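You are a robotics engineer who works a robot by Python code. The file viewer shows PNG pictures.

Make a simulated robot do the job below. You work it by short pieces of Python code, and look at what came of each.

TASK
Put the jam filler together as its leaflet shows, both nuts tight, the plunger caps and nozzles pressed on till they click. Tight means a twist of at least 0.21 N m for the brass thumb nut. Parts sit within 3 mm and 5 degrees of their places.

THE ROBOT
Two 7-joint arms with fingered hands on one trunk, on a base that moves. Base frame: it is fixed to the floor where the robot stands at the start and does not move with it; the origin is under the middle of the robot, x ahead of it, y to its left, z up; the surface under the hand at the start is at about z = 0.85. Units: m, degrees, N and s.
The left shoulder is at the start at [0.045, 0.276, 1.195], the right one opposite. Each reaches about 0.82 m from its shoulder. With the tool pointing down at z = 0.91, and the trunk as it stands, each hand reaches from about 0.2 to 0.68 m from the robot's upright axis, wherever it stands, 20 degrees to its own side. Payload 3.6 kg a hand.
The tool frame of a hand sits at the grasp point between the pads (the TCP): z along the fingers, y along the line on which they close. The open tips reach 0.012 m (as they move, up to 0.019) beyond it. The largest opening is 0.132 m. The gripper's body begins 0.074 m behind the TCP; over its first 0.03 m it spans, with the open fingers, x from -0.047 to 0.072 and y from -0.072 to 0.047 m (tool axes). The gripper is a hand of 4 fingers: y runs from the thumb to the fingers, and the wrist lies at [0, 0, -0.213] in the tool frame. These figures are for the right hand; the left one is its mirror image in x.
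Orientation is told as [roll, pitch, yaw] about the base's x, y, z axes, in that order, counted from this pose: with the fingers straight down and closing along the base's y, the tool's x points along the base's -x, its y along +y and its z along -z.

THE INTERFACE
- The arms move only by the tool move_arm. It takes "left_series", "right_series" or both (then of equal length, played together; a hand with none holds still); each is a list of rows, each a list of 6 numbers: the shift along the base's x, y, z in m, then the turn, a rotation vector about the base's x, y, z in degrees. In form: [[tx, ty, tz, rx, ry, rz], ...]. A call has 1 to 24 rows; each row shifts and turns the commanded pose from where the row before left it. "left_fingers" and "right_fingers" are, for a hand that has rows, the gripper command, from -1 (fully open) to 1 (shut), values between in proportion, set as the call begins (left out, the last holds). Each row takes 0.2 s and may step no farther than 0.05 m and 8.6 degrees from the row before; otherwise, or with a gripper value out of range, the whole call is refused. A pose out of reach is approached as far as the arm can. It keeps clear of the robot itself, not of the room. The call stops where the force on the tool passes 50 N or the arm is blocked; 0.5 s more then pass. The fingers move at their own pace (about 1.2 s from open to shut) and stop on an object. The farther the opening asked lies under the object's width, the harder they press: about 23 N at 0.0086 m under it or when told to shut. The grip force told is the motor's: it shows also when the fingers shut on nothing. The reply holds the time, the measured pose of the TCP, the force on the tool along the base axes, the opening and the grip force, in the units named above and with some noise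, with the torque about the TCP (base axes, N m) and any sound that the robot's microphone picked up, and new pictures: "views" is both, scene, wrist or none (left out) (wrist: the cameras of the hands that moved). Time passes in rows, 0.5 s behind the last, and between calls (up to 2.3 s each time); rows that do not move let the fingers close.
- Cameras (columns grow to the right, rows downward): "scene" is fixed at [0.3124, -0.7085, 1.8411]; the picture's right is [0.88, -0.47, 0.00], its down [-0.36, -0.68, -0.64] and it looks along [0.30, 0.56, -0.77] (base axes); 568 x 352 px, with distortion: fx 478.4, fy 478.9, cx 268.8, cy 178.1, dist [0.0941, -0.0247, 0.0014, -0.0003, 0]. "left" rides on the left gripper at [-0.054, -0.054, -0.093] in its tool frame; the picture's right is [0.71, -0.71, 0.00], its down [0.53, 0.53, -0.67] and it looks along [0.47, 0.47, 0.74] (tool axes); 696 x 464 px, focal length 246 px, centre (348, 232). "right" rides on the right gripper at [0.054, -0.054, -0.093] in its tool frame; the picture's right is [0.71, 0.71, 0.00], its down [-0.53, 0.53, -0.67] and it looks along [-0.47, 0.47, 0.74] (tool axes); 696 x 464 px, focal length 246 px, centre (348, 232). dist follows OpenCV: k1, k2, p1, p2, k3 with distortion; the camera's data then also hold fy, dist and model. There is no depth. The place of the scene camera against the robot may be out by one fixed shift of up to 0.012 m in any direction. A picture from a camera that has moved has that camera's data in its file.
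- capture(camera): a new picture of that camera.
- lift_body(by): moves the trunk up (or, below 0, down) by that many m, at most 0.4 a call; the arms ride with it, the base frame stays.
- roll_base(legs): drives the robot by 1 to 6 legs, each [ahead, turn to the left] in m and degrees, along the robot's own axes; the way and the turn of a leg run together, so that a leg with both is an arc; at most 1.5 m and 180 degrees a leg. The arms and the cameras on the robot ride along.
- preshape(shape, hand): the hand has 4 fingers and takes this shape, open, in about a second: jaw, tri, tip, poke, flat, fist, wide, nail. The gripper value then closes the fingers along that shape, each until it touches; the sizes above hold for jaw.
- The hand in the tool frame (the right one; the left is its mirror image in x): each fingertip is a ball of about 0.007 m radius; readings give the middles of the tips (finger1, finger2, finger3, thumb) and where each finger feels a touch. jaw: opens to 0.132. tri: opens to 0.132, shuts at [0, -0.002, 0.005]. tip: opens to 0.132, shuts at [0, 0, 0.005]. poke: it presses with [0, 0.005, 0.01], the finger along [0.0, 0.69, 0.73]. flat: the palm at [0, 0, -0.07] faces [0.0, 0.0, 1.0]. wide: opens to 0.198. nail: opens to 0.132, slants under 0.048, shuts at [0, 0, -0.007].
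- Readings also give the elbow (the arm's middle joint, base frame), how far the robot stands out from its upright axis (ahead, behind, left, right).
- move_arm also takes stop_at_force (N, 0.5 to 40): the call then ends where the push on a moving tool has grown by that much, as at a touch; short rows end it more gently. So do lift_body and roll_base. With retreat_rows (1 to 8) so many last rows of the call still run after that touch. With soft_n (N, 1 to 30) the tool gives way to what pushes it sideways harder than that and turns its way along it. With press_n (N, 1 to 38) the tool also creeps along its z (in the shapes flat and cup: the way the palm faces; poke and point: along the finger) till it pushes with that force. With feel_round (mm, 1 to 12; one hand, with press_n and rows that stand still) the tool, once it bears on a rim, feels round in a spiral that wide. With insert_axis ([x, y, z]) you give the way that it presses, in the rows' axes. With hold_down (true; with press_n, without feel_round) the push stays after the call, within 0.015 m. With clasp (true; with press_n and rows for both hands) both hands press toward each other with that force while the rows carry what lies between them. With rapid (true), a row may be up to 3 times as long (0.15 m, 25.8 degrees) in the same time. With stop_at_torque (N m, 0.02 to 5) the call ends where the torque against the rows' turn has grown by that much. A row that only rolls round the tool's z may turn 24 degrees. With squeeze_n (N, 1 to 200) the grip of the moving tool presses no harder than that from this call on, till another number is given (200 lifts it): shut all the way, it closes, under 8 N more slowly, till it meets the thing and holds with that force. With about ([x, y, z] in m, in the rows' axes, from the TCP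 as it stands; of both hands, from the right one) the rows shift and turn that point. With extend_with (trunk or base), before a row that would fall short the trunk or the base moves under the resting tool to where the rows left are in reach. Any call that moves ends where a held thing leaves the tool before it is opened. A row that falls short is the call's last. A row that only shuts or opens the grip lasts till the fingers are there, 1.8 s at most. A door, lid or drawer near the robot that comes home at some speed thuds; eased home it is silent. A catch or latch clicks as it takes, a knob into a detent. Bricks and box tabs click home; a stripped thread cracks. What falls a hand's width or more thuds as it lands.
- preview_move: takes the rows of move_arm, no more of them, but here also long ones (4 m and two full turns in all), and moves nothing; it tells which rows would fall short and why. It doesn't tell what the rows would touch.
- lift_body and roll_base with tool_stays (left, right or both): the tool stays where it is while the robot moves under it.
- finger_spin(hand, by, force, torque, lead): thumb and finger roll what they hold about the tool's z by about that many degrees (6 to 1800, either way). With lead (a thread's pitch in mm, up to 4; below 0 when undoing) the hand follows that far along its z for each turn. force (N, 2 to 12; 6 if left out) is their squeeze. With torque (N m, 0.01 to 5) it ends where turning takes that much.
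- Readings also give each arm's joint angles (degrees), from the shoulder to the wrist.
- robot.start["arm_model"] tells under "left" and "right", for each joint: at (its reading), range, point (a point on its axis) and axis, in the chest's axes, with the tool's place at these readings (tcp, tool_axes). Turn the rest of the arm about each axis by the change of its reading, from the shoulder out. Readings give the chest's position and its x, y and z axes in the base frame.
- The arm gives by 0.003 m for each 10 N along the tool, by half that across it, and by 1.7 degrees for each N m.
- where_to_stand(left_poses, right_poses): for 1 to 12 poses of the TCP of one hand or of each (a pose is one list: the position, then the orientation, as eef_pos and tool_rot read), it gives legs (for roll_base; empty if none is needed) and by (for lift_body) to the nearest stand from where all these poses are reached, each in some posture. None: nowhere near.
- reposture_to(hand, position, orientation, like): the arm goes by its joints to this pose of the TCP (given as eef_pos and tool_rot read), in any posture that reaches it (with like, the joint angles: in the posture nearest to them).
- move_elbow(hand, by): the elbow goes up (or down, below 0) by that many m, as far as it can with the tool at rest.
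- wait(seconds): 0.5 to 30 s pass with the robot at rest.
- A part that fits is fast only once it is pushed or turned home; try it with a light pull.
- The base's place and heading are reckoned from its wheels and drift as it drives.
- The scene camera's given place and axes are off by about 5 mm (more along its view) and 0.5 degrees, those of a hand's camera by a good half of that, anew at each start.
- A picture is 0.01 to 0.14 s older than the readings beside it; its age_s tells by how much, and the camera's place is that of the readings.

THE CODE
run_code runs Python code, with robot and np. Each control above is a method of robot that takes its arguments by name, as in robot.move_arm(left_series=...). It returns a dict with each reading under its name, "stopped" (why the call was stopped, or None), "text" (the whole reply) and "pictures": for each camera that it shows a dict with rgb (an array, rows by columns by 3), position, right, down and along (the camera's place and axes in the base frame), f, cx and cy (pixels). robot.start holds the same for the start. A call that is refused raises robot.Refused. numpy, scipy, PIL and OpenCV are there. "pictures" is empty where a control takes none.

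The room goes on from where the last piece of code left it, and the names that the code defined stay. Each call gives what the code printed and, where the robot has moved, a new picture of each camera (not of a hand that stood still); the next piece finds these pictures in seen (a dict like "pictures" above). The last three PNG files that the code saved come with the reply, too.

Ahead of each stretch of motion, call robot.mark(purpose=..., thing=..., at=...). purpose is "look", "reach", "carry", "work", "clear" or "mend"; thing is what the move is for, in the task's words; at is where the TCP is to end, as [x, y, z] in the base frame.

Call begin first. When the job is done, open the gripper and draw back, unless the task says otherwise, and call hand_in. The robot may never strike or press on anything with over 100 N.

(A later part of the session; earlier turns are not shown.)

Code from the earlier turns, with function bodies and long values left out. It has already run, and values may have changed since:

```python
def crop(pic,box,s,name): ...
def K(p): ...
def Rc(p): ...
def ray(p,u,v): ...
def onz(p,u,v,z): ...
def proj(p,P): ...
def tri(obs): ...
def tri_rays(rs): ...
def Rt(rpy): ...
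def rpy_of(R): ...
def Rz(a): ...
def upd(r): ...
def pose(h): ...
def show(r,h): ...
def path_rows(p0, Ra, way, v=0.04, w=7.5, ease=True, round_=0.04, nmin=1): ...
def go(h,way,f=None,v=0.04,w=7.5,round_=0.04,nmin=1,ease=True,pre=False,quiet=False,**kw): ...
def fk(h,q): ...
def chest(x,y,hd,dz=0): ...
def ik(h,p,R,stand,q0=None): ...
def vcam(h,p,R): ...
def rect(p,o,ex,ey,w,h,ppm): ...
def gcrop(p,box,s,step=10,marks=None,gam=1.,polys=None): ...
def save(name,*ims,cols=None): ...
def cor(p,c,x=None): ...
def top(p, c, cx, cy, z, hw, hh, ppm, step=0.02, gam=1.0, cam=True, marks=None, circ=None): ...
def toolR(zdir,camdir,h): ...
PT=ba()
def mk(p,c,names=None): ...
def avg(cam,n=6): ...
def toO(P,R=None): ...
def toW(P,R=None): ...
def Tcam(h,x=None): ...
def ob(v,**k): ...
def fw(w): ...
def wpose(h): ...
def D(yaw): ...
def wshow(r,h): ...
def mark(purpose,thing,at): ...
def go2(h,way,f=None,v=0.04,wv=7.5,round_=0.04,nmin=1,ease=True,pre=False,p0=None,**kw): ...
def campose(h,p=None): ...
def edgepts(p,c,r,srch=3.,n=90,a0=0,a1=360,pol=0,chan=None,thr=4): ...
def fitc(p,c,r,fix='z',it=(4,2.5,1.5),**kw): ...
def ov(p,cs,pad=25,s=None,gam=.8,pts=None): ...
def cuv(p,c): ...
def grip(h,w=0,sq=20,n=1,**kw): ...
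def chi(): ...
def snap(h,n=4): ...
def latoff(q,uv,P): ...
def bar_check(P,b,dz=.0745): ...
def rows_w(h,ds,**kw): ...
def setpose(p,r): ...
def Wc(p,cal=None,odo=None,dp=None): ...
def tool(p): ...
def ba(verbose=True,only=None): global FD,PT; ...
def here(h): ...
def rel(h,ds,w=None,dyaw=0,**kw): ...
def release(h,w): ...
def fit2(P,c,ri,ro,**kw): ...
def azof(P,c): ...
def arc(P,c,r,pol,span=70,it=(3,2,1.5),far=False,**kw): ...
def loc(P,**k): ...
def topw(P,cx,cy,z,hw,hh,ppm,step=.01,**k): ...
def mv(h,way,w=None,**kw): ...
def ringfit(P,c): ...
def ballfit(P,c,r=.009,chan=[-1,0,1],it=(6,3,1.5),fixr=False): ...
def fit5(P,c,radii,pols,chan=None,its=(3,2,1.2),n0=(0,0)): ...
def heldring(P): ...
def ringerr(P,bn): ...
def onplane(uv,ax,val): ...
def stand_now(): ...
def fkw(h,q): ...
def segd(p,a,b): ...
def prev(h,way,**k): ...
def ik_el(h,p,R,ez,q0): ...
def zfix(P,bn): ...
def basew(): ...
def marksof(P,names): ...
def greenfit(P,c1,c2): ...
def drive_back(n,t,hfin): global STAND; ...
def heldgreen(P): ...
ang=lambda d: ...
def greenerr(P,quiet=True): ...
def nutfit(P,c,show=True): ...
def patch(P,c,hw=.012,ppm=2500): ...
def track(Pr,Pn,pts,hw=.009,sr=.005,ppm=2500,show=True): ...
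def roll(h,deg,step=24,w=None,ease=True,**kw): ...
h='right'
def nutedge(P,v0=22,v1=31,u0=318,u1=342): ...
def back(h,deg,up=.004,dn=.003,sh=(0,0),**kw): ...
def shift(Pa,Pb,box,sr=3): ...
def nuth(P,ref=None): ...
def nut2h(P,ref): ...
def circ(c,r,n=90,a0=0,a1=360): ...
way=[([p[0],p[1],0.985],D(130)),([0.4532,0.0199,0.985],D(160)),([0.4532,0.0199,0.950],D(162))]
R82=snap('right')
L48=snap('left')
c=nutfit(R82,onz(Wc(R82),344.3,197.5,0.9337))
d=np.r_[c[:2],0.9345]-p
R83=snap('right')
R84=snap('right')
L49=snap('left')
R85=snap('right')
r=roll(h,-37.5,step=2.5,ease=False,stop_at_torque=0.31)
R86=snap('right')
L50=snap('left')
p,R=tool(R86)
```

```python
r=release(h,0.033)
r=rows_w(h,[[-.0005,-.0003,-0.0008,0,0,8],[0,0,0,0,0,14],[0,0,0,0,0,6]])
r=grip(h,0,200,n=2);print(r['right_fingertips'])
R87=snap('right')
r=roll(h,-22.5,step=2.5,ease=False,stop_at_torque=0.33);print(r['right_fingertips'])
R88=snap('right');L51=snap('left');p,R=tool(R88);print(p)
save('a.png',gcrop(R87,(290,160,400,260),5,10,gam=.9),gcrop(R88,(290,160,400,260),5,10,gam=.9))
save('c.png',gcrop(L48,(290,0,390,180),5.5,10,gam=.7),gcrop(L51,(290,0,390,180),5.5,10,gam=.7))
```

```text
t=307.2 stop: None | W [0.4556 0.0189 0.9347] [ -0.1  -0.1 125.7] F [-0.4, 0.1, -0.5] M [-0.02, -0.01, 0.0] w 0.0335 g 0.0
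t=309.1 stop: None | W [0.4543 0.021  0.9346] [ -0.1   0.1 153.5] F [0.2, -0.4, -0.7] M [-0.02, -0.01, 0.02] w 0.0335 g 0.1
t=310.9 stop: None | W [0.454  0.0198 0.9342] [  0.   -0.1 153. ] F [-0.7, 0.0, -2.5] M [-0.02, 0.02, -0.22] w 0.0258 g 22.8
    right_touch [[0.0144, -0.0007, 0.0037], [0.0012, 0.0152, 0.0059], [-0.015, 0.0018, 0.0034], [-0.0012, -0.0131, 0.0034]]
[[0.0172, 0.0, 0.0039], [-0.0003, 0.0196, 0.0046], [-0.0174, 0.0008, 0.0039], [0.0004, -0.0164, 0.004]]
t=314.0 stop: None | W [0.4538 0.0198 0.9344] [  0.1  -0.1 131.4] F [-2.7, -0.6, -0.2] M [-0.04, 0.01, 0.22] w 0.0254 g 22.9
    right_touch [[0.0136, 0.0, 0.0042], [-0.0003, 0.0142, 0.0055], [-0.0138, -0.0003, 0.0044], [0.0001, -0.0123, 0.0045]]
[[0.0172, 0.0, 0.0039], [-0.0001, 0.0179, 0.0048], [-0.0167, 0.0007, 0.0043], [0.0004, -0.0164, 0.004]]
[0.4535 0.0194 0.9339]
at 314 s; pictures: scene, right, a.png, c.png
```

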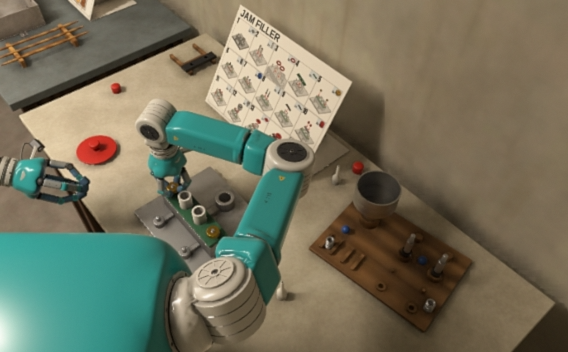

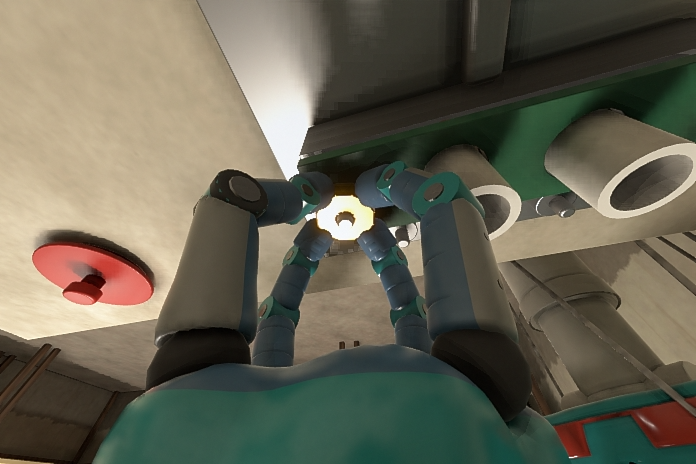

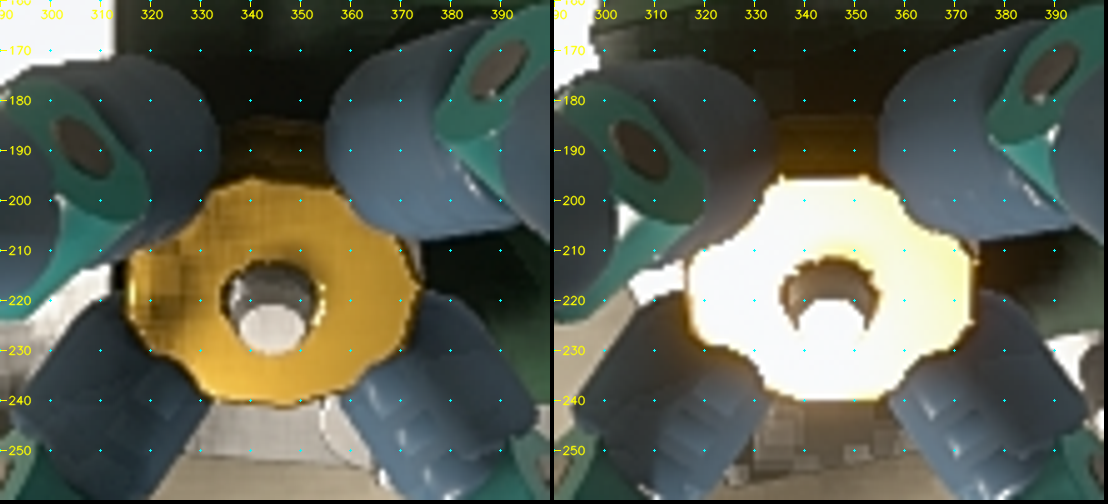

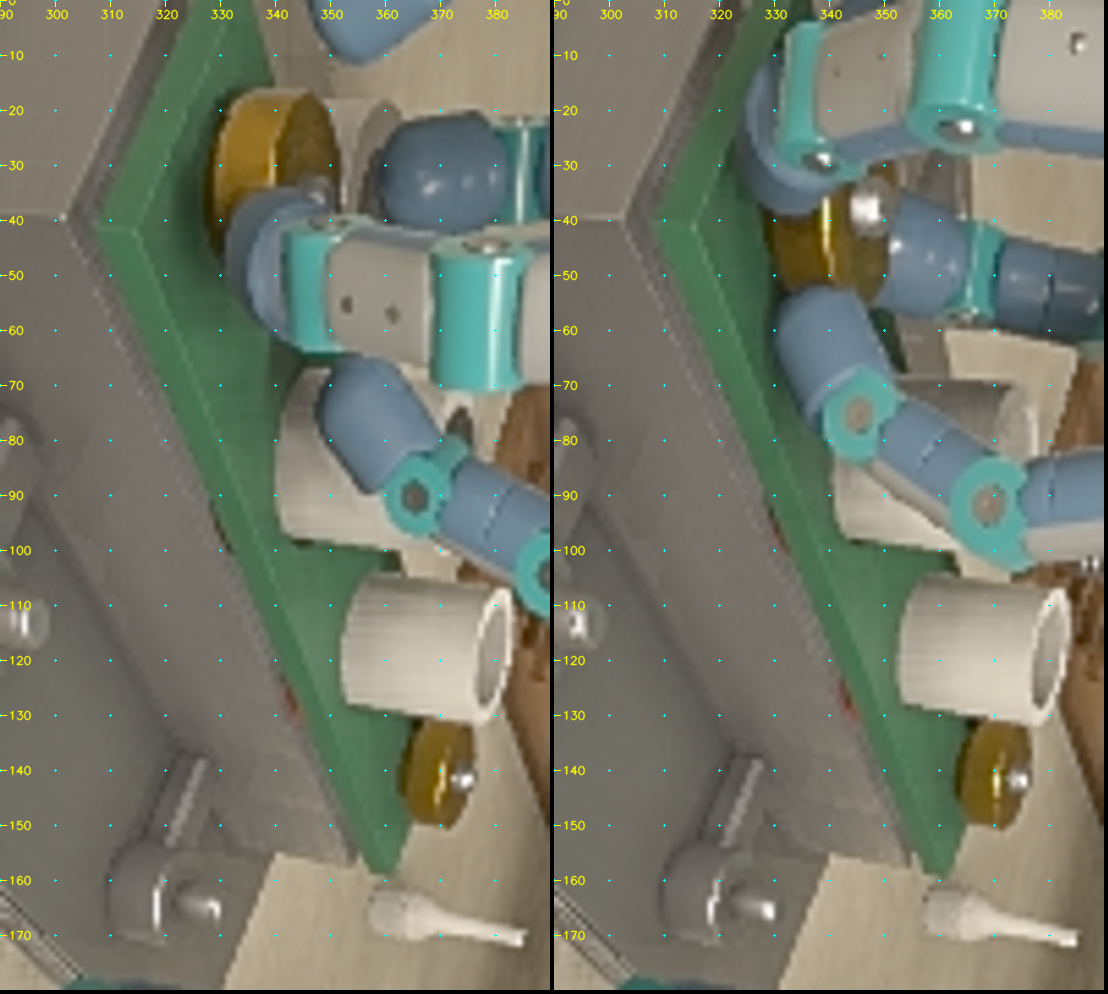

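```python
r=rows_w(h,[[-.0003,0,0,0,0,-2.3]]+[[0,0,0,0,0,-2.3]]*2)
R89=snap('right')
r=upd(robot.wait(seconds=0.5));wshow(r,h)
save('a.png',gcrop(R88,(290,160,400,260),5,10,gam=.9),gcrop(R89,(290,160,400,260),5,10,gam=.9))
```

```text
t=315.1 stop: None | W [0.4538 0.0198 0.9344] [  0.2  -0.1 124.7] F [-4.2, -1.1, -0.4] M [-0.02, -0.01, 0.32] w 0.0253 g 23.6
    right_touch [[0.0131, 0.0001, 0.0035], [-0.0005, 0.0144, 0.0056], [-0.0149, -0.0003, 0.0047], [0.0001, -0.0128, 0.0039]]
t=315.6 stop: None | W [0.4537 0.0197 0.9344] [  0.2  -0.1 124.7] F [-2.7, -2.2, 0.1] M [0.01, 0.02, 0.31] w 0.0254 g 22.8
    right_touch [[0.0131, -0.0003, 0.0042], [-0.0003, 0.0143, 0.0048], [-0.0142, -0.0003, 0.0036], [0.0, -0.0113, 0.0041]]
at 316 s; pictures: scene, right, a.png
```

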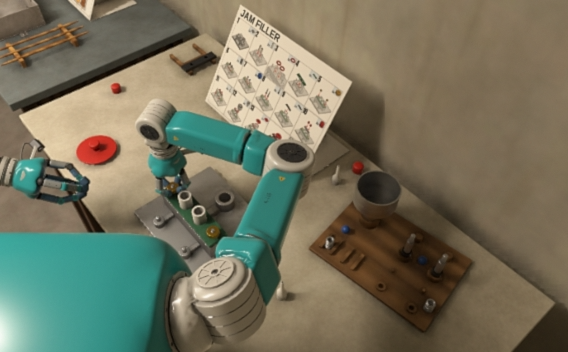

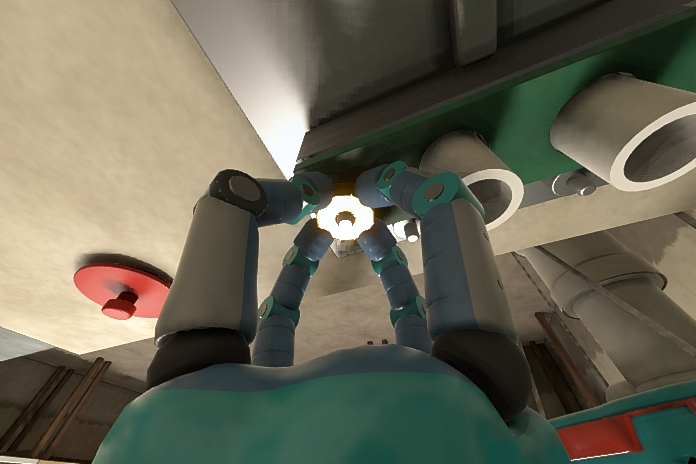

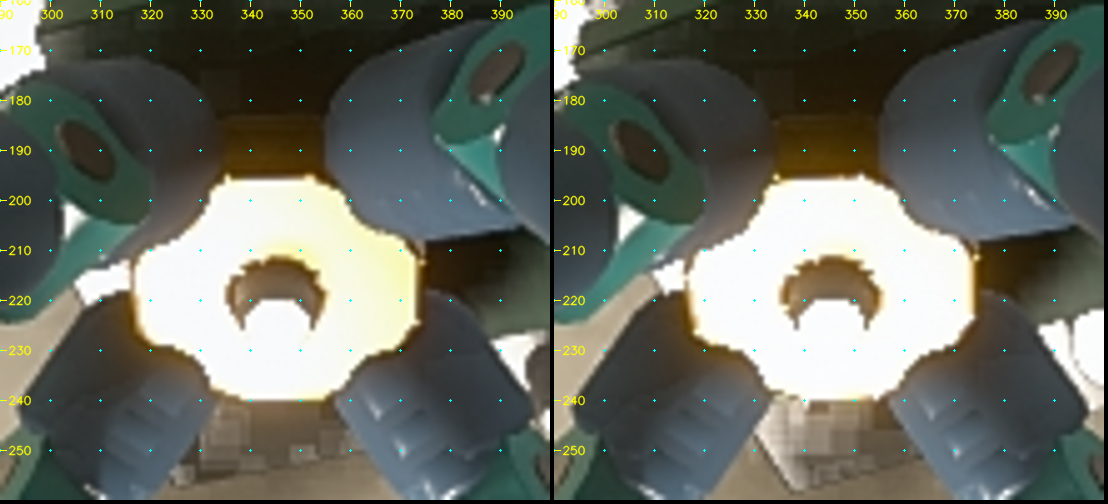

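```python
mark('clear','brass nut on the left stud',[0.4532,0.0199,0.985])
r=release(h,0.035)
mark('reach','first spring',[0.722,-0.262,0.889])
p,R=toW(*here(h))
way=[([p[0],p[1],0.99],D(127)),([0.69,-0.235,0.99],D(228)),([0.722,-0.262,0.945],D(236))]
ok=mv(h,way,pre=True)
if ok:
    r=mv(h,way,w=0.034,round_=0.03);print(r['right_joint angles'],r['right_elbow'])
R90=snap('right');L52=snap('left');p,R=tool(R90);print(p)
save('a.png',gcrop(R90,(270,110,430,260),6,10,marks=marksof(R90,['spr1'])))
save('b.png',gcrop(R90,(0,0,696,464),1.5,50,marks=marksof(R90,['spr1','ball1','ball2'])))
save('c.png',gcrop(L52,(350,0,520,180),6,10,gam=.8))
```

```text
t=317.5 stop: None | W [0.4545 0.0206 0.9361] [  0.1  -0.1 124.1] F [0.0, -1.0, 0.5] M [-0.03, 0.0, 0.0] w 0.0345 g 0.1
18 rows; every row is in reach
t=321.6 stop: None | W [ 0.7224 -0.2638  0.946 ] [  -0.1   -0.1 -124.2] F [-0.1, -0.3, 0.0] M [0.02, -0.03, -0.01] w 0.0344 g 0.1
[38.3, 103.8, -50.9, 118.9, -83.7, 70.7, -56.3] [0.7102, -0.5194, 1.2532]
[ 0.7228 -0.2642  0.9464]
at 322 s; pictures: scene, right, a.png, b.png, c.png
```

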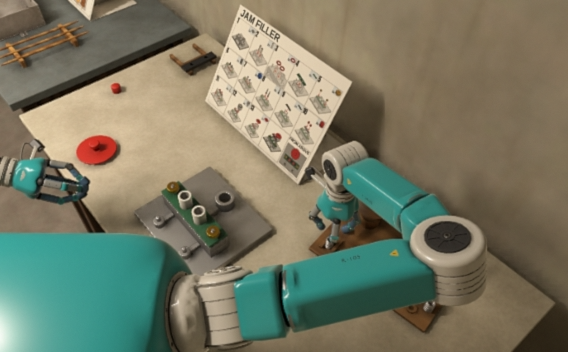

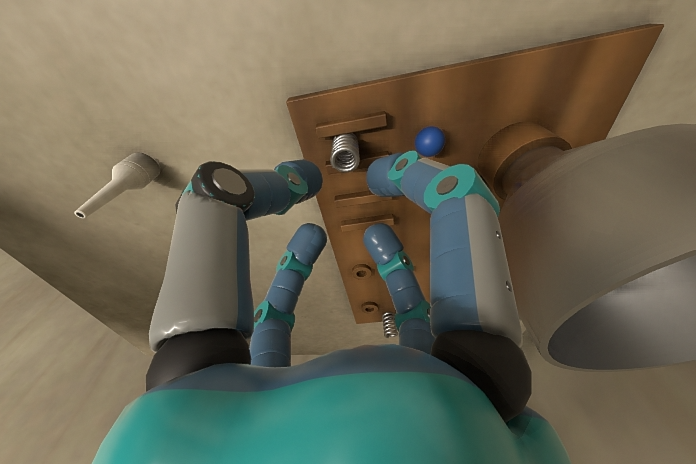

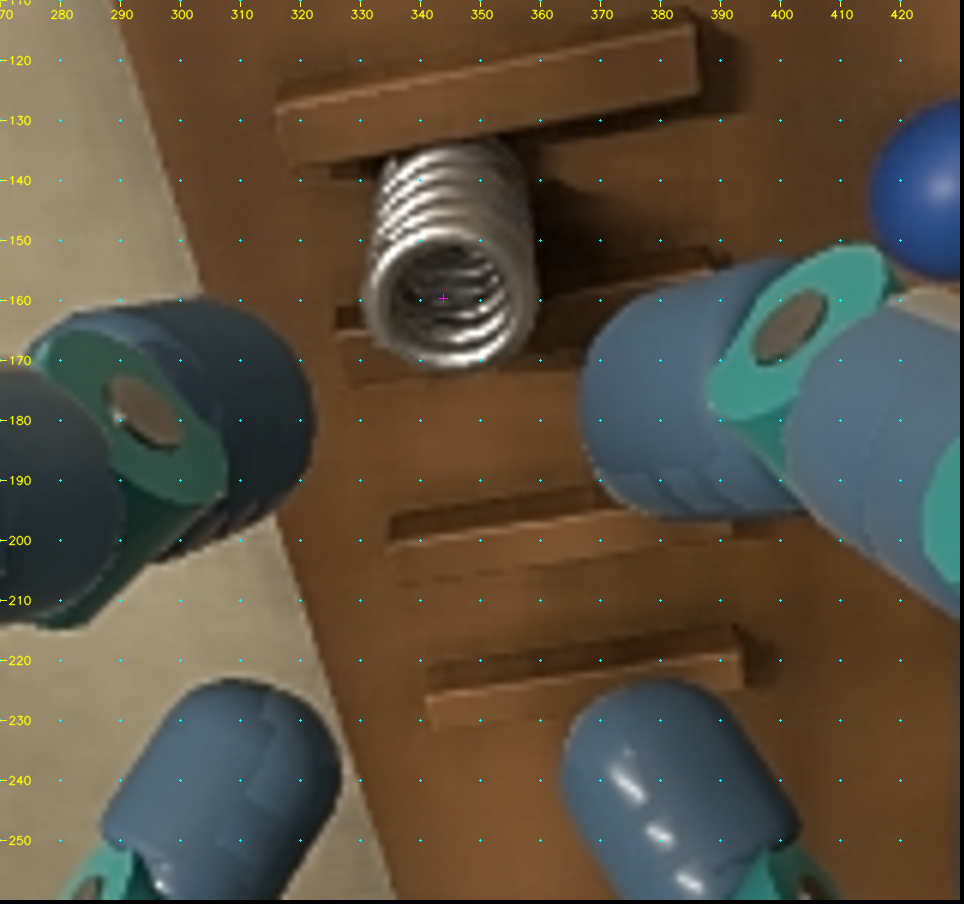

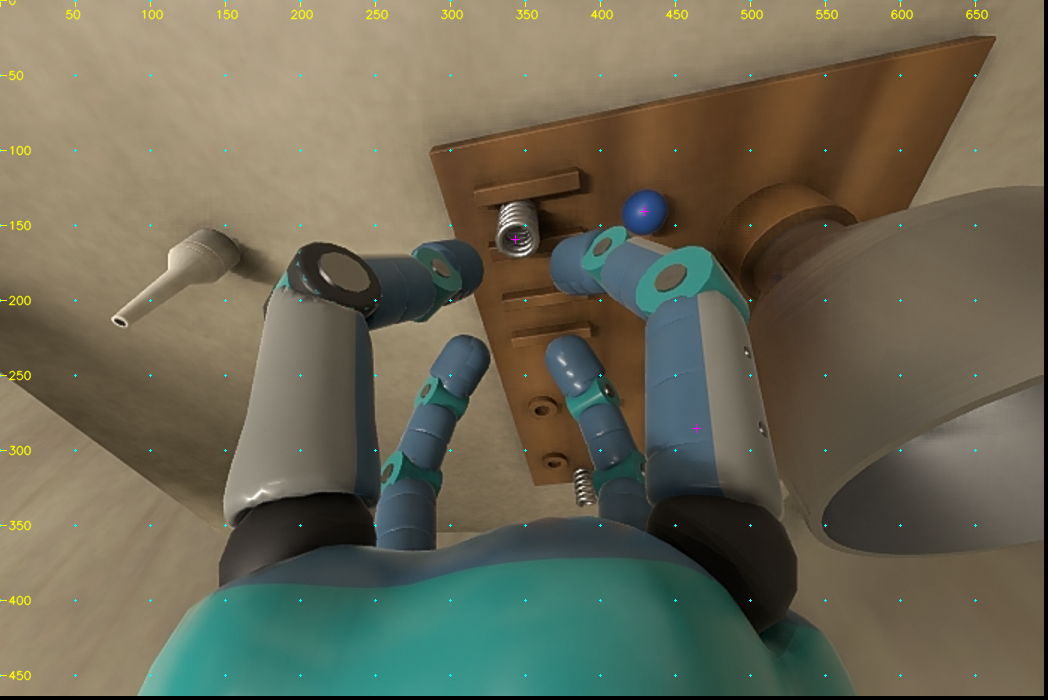

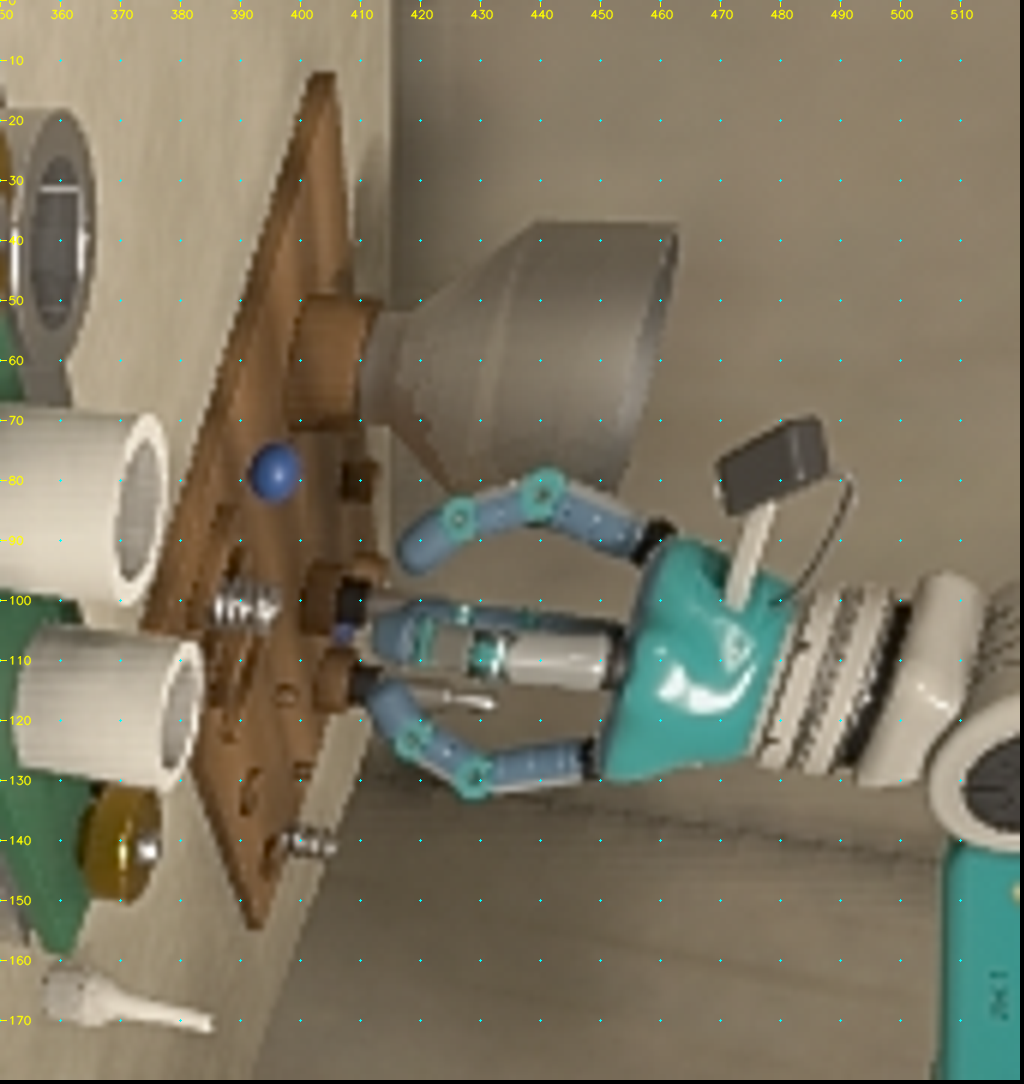

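```python
q=Wc(R90);ql=Wc(L52)
print(PT['spr1'],PT['ball1'])
print('spr',tri([(q,345.0,159.8),(ql,395.6,101.7)]),onz(q,345,159.8,0.889))
c0=onz(q,345,159.8,0.888)
az=azof(R90,c0)+180
print(fitc(R90,c0,.009,fix='z',pol=-1,a0=az-95,a1=az+95,chan=[0,0,1],it=(3,2,1.5)))
print('ball',tri([(q,429.7,141.5),(ql,395.6,78.7)]))
save('a.png',gcrop(R90,(320,120,460,190),8,10,gam=.7))
save('b.png',gcrop(R90,(470,100,696,400),4,20,gam=.8))
```

```text
[ 0.7218 -0.2617  0.8892] [ 0.7787 -0.2468  0.8696]
spr (array([ 0.7223, -0.2634,  0.8869]), [[-0.7, 0.9], [-0.0, -0.3]]) [ 0.7225 -0.2617  0.889 ]
(array([ 0.7219, -0.2606,  0.888 ]), np.float64(0.009655043209394299), 86, 0.2)
ball (array([ 0.779 , -0.248 ,  0.8683]), [[-0.8, 0.7], [0.0, -0.3]])
at 322 s; pictures: a.png, b.png
```

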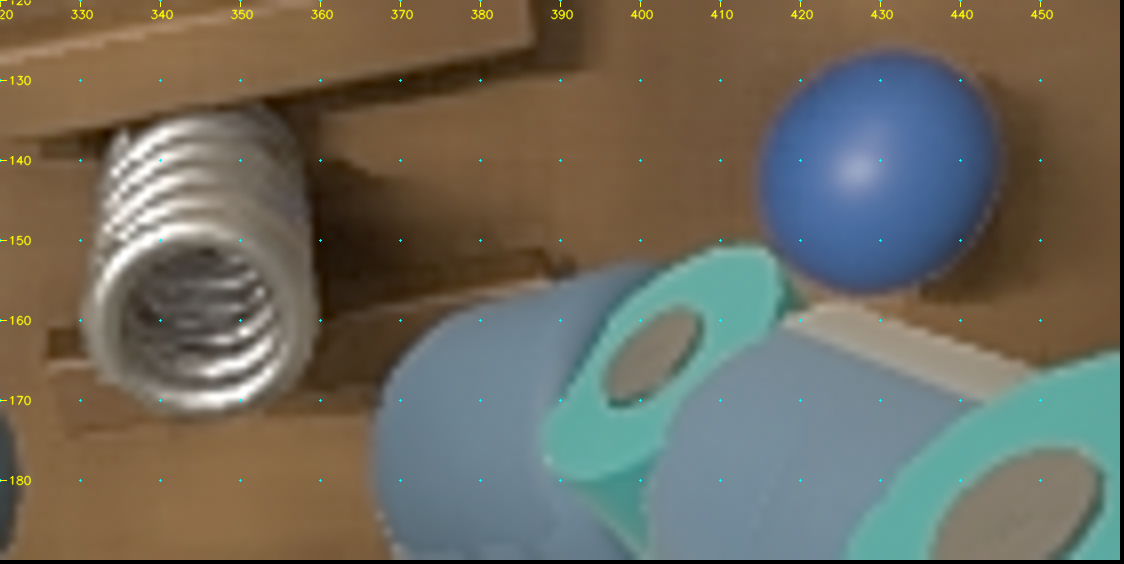

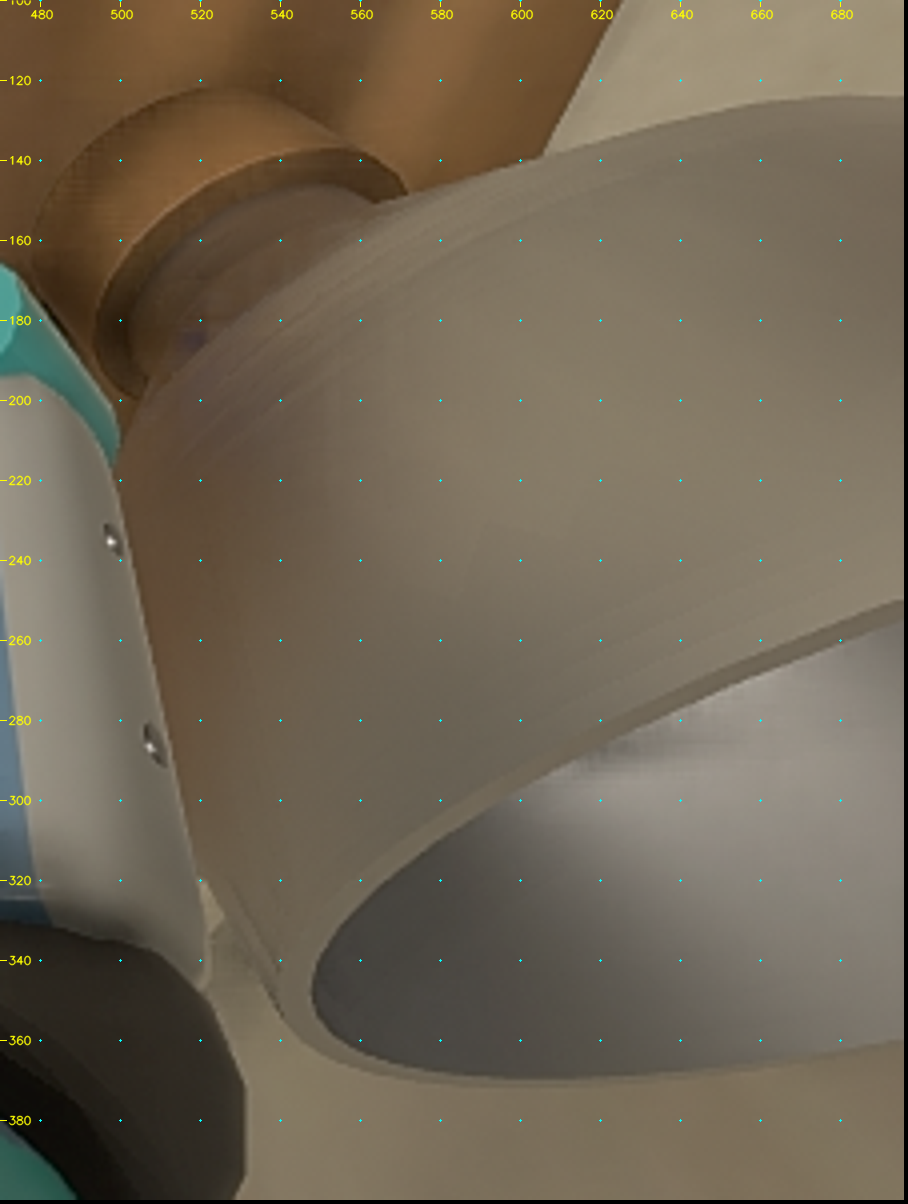

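```python
p,R=tool(R90);d=np.array([0.7223,-0.2615,0.8905])-p;d[:2]*=.85
r=rows_w(h,[d*[.5,.5,.15],d*[.5,.5,.35],d*[0,0,.3],d*[0,0,.15],d*[0,0,.05]],w=0.030);print(r['right_joint angles'])
R91=snap('right');L53=snap('left');p,R=tool(R91);print(p)
save('a.png',gcrop(R91,(270,140,430,280),6,10,marks=proj(Wc(R91),p+R[:,2]*(p[2]-.889))))
save('c.png',gcrop(L53,(360,40,500,160),7,10,gam=.8))
```

```text
t=322.9 stop: None | W [ 0.7218 -0.2592  0.8887] [  -0.1   -0.2 -124.2] F [0.1, 0.3, 0.9] M [0.02, 0.01, 0.01] w 0.0278 g 0.1
[34.6, 97.1, -53.8, 116.6, -91.6, 66.8, -53.7]
[ 0.7213 -0.259   0.8884]
at 323 s; pictures: scene, right, a.png, c.png
```

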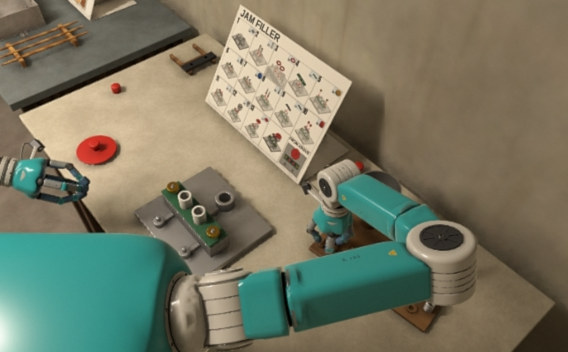

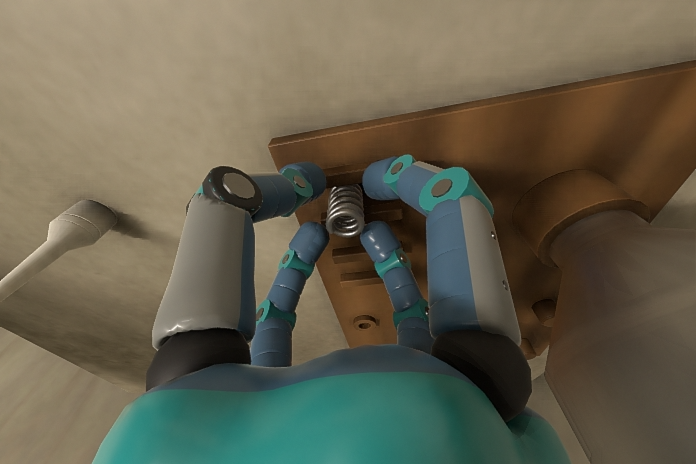

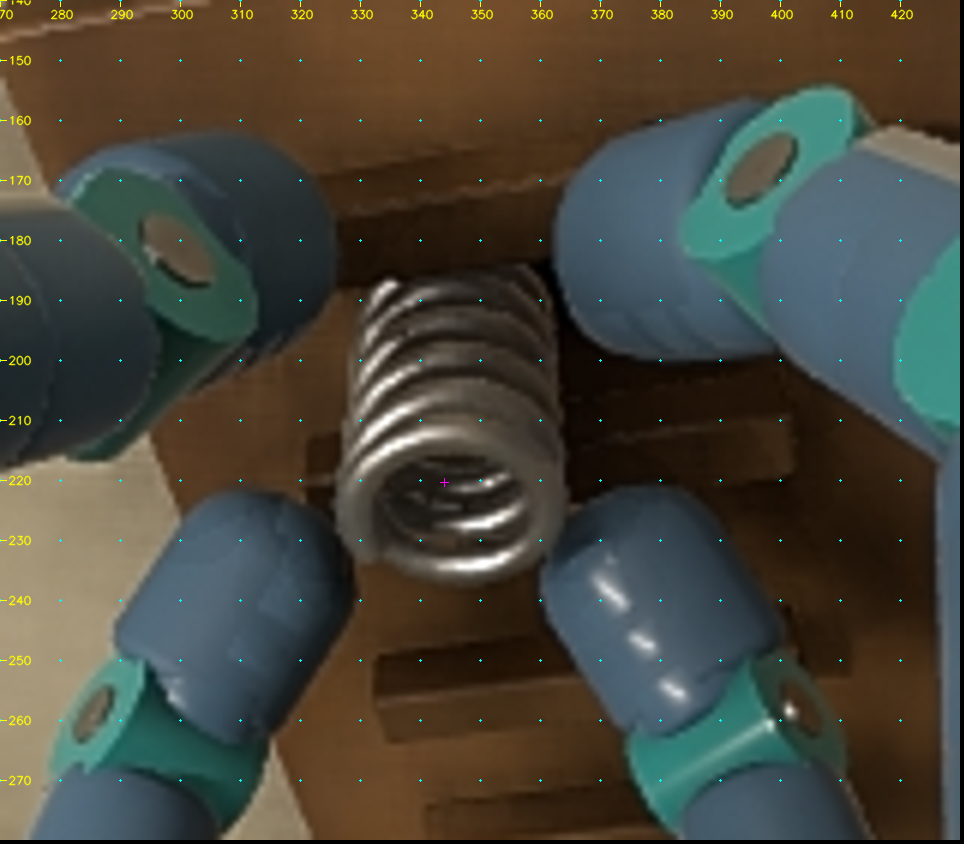

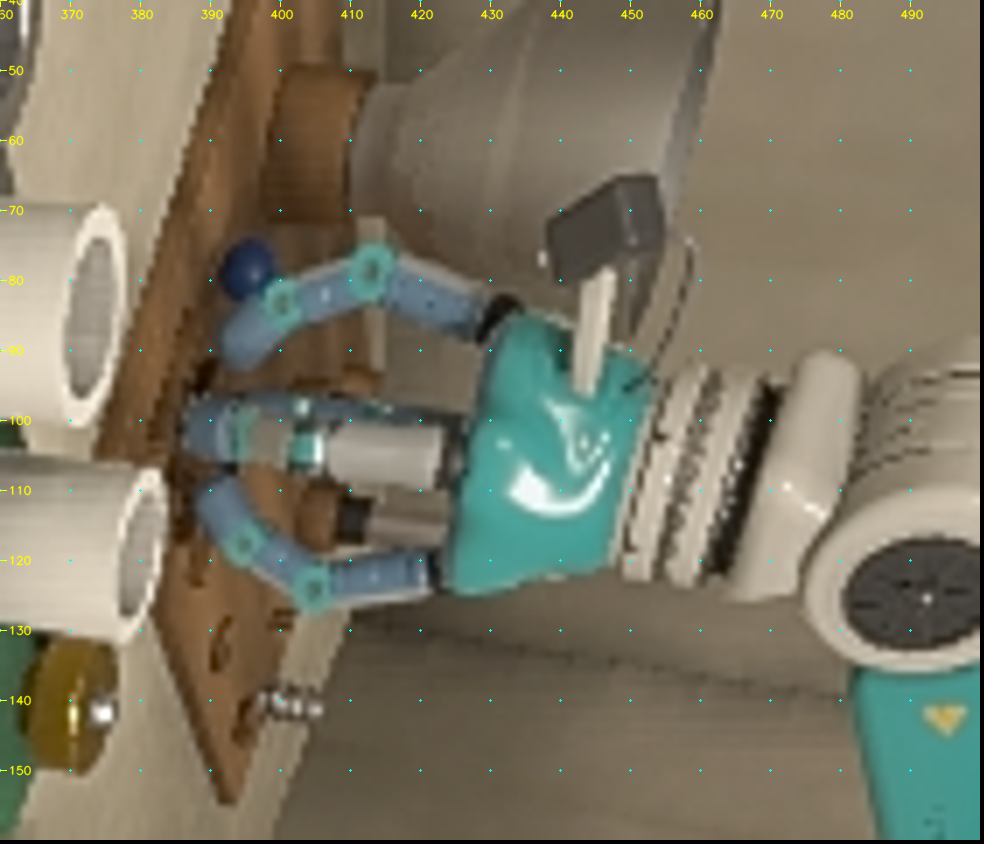

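```python
r=rows_w(h,[[.0007,-.0012,.001]])
r=grip(h,0,6);print(r['right_fingertips'])
R92=snap('right');p,R=tool(R92);print(p)
save('a.png',gcrop(R92,(270,140,430,280),6,10,marks=proj(Wc(R92),p+R[:,2]*(p[2]-.889))))
way=[([0.722,-0.2612,0.945],D(236)),([0.60,-0.125,1.01],D(236)),([0.4642,-0.0326,1.005],D(236))]
mv(h,way,pre=True)
```

```text
t=323.4 stop: None | W [ 0.7217 -0.2616  0.8903] [  -0.1   -0.2 -124.2] F [0.0, -0.1, -0.6] M [0.02, 0.02, 0.03] w 0.0278 g 0.0
t=324.8 stop: None | W [ 0.7219 -0.2619  0.8901] [  -0.1   -0.2 -124.2] F [0.2, 0.7, -1.2] M [0.02, 0.0, -0.03] w 0.0109 g 3.9
    right_touch [[0.0083, 0.0001, 0.0052], [0.0004, 0.0115, 0.0058], [-0.0097, -0.0003, 0.0046], [0.0, -0.0078, 0.0051]]
[[0.0129, 0.0007, 0.0052], [0.0004, 0.0147, 0.0051], [-0.0153, 0.0001, 0.006], [0.0003, -0.0127, 0.0056]]
[ 0.7212 -0.2612  0.8895]
12 rows; every row is in reach
at 325 s; pictures: scene, right, a.png
```

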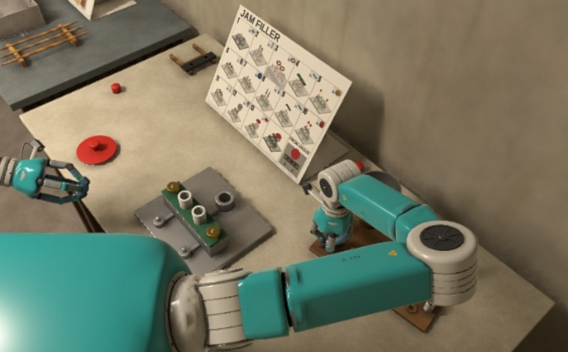

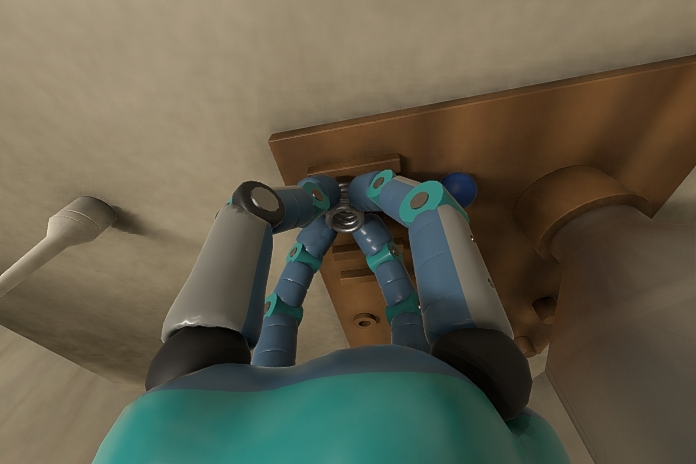

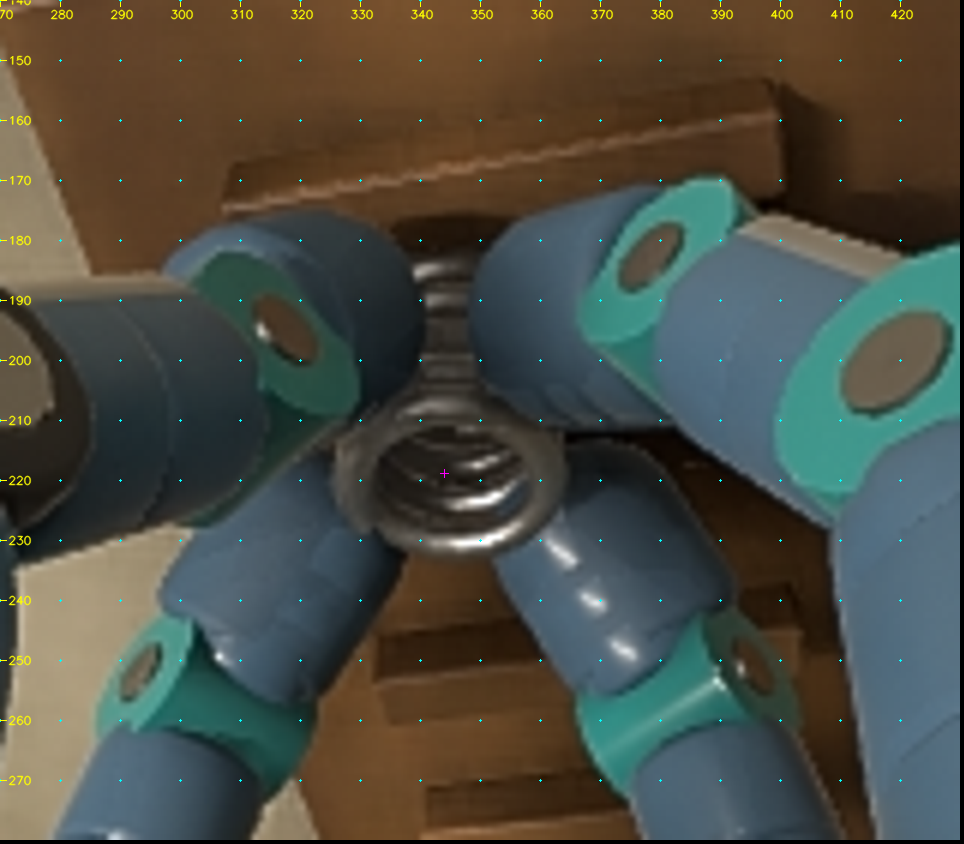

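```python
mark('carry','first spring into the left barrel',[0.4642,-0.0326,0.966])
way=[([0.7215,-0.2612,0.93],D(236)),([0.58,-0.11,1.01],D(236)),([0.4642,-0.0326,1.005],D(236))]
if mv(h,way,pre=True):
    r=mv(h,way,round_=0.03);print(r['right_joint angles'],r['right_elbow'])
R93=snap('right');L54=snap('left');p,R=tool(R93);print(p)
save('a.png',gcrop(R93,(270,110,430,260),6,10,marks=marksof(R93,['bt1'])))
save('c.png',gcrop(L54,(340,40,450,140),9,10,gam=.8))
```

```text
11 rows; every row is in reach
t=327.4 stop: None | W [ 0.4649 -0.0336  1.0077] [   0.    -0.2 -124.2] F [0.3, 0.3, -0.7] M [0.03, 0.01, 0.02] w 0.0109 g 4.4
    right_touch [[0.0074, 0.0002, 0.0049], [-0.0001, 0.0113, 0.0053], [-0.0098, 0.0001, 0.0045], [0.0004, -0.0085, 0.0063]]
[75.5, 45.1, -57.7, 110.5, -91.4, 100.9, -5.8] [0.6723, -0.218, 1.1707]
[ 0.4647 -0.0335  1.0074]
at 327 s; pictures: scene, right, a.png, c.png
```

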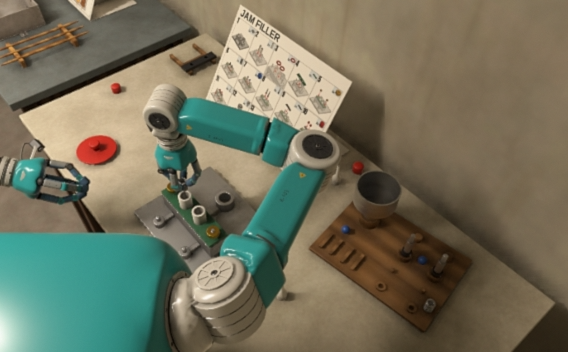

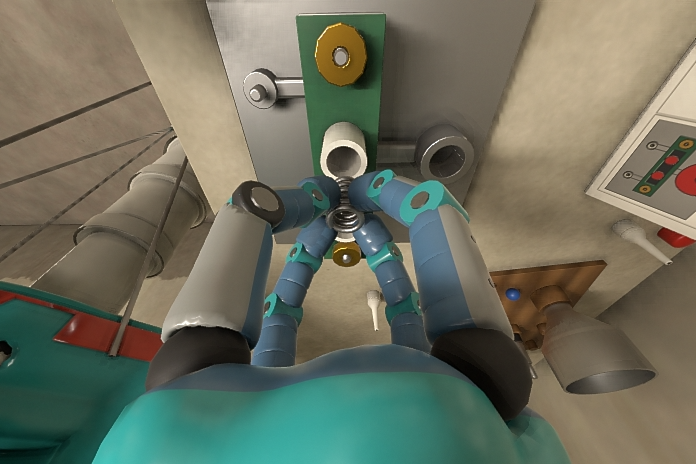

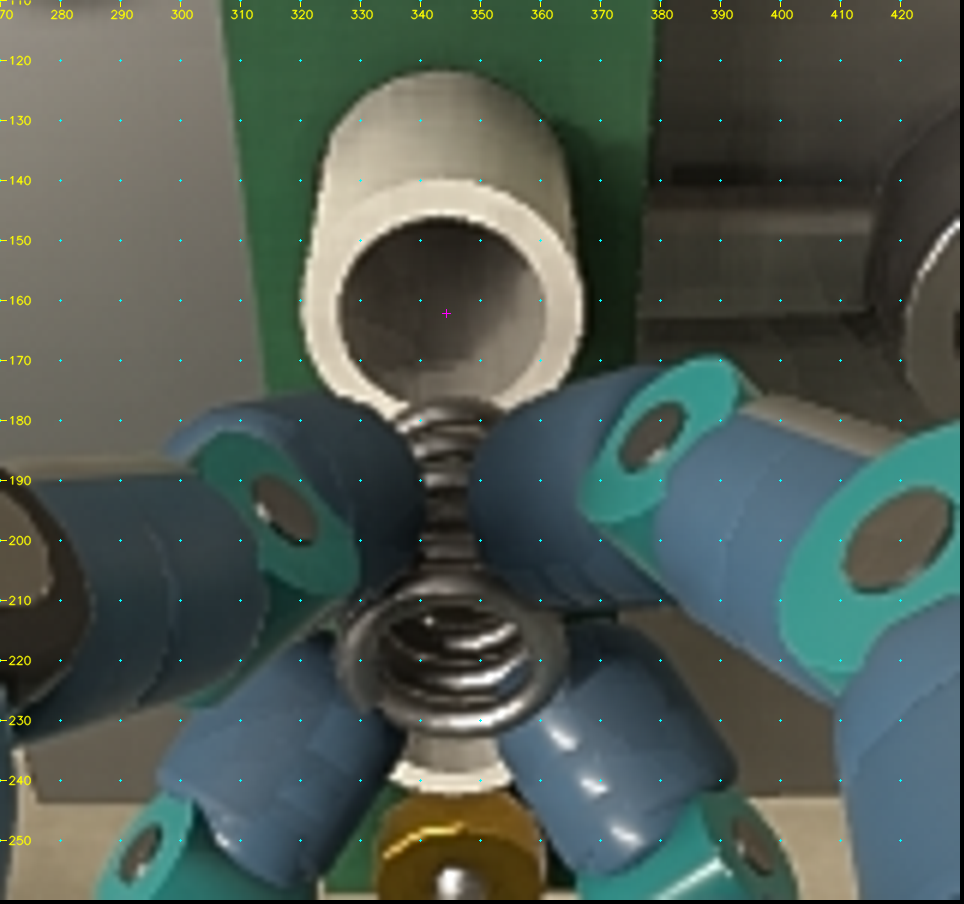

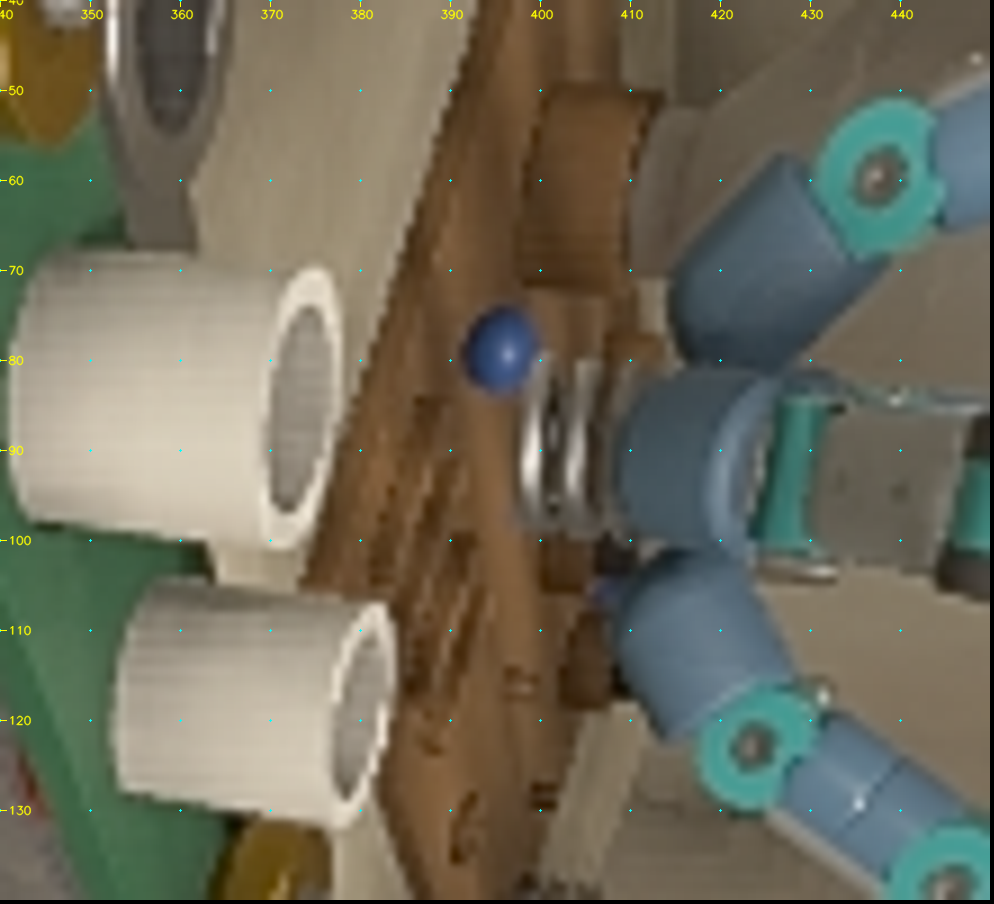

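```python
f=fit2(R93,np.r_[PT['b1'][:2],.951],.0111,.0149);print(f)
p,R=tool(R93);q=Wc(R93)
top=onz(q,345.2,219.5,p[2]-.0005);print('top',top,R.T@(top-p))
bot=top+R[:,2]*0.029
save('a.png',gcrop(R93,(310,130,380,240),9,10,polys=[proj(q,circ(bot+[0,0,.001],.0094)),proj(q,circ(top,.0094))],gam=.8))
ql=Wc(L54);print(proj(ql,[bot,f[0],bot*[1,1,0]+[0,0,.951]]))
print('off',(f[0]-bot)*1000)
```

```text
(array([ 0.4638, -0.033 ,  0.951 ]), array([ 0.4638, -0.0331,  0.951 ]), (np.float64(0.01495), np.float64(0.01105), 74, 83, 0.07, 0.06))
top [ 0.4652 -0.0338  1.0069] [0.0001 0.0006 0.0005]
[[397.9769  87.8716]
 [373.8376  85.583 ]
 [374.3349  85.4388]]
off [ -1.3687   0.8021 -26.9482]
at 327 s; pictures: a.png
```

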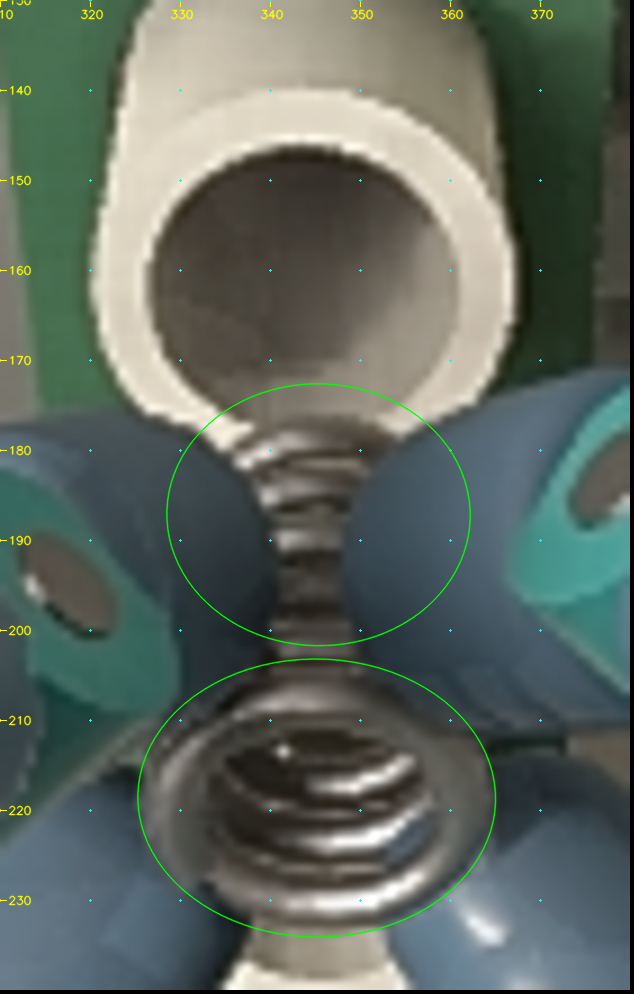

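```python
SPB=R.T@(bot+[-.0002,-.0009,0]-p)
d=np.array([-.0010,.0014,-.023])
r=rows_w(h,[d*[.5,.5,.25],d*[.5,.5,.4],d*[0,0,.25],d*[0,0,.1]])
R94=snap('right');L55=snap('left');p,R=tool(R94);print(p)
def barrel(P,n,span=75):
    c=np.r_[PT[n][:2],.951]
    a=arc(P,c,.0149,-1,span=span,it=(4,2.5,1.5));b=arc(P,c,.0111,1,span=span,it=(4,2.5,1.5));print(a,b)
    return (a[0]+b[0])/2
track(R93,R94,[PT['spigL'],np.r_[PT['studL'][:2],.934],PT['sock']],hw=.012)
p,R=tool(R94);print('off by track',(f[0]-(p+R@SPB))*1000)
save('a.png',gcrop(R94,(300,130,390,240),8,10,gam=.8,polys=[proj(Wc(R94),circ(f[0],.0149)),proj(Wc(R94),circ(f[0],.0111))]))
save('c.png',gcrop(L55,(340,50,420,120),12,10,gam=.8))
```

```text
t=328.7 stop: None | W [ 0.4634 -0.0315  0.9838] [  -0.1   -0.2 -124.2] F [-0.4, 0.2, 0.0] M [0.01, 0.0, 0.01] w 0.0103 g 4.1
    right_touch [[0.0079, 0.0003, 0.0058], [0.0002, 0.0114, 0.0056], [-0.0099, 0.0004, 0.0053], [0.0001, -0.0067, 0.0061]]
[ 0.4635 -0.031   0.9831]
track dp [-0.23 -0.83  0.71] ncc [0.88, 0.89, None] res [ 0.   0.4 -0.  -0.2]
off by track [ 0.3245 -0.0286 -3.2947]
at 329 s; pictures: scene, right, a.png, c.png
```

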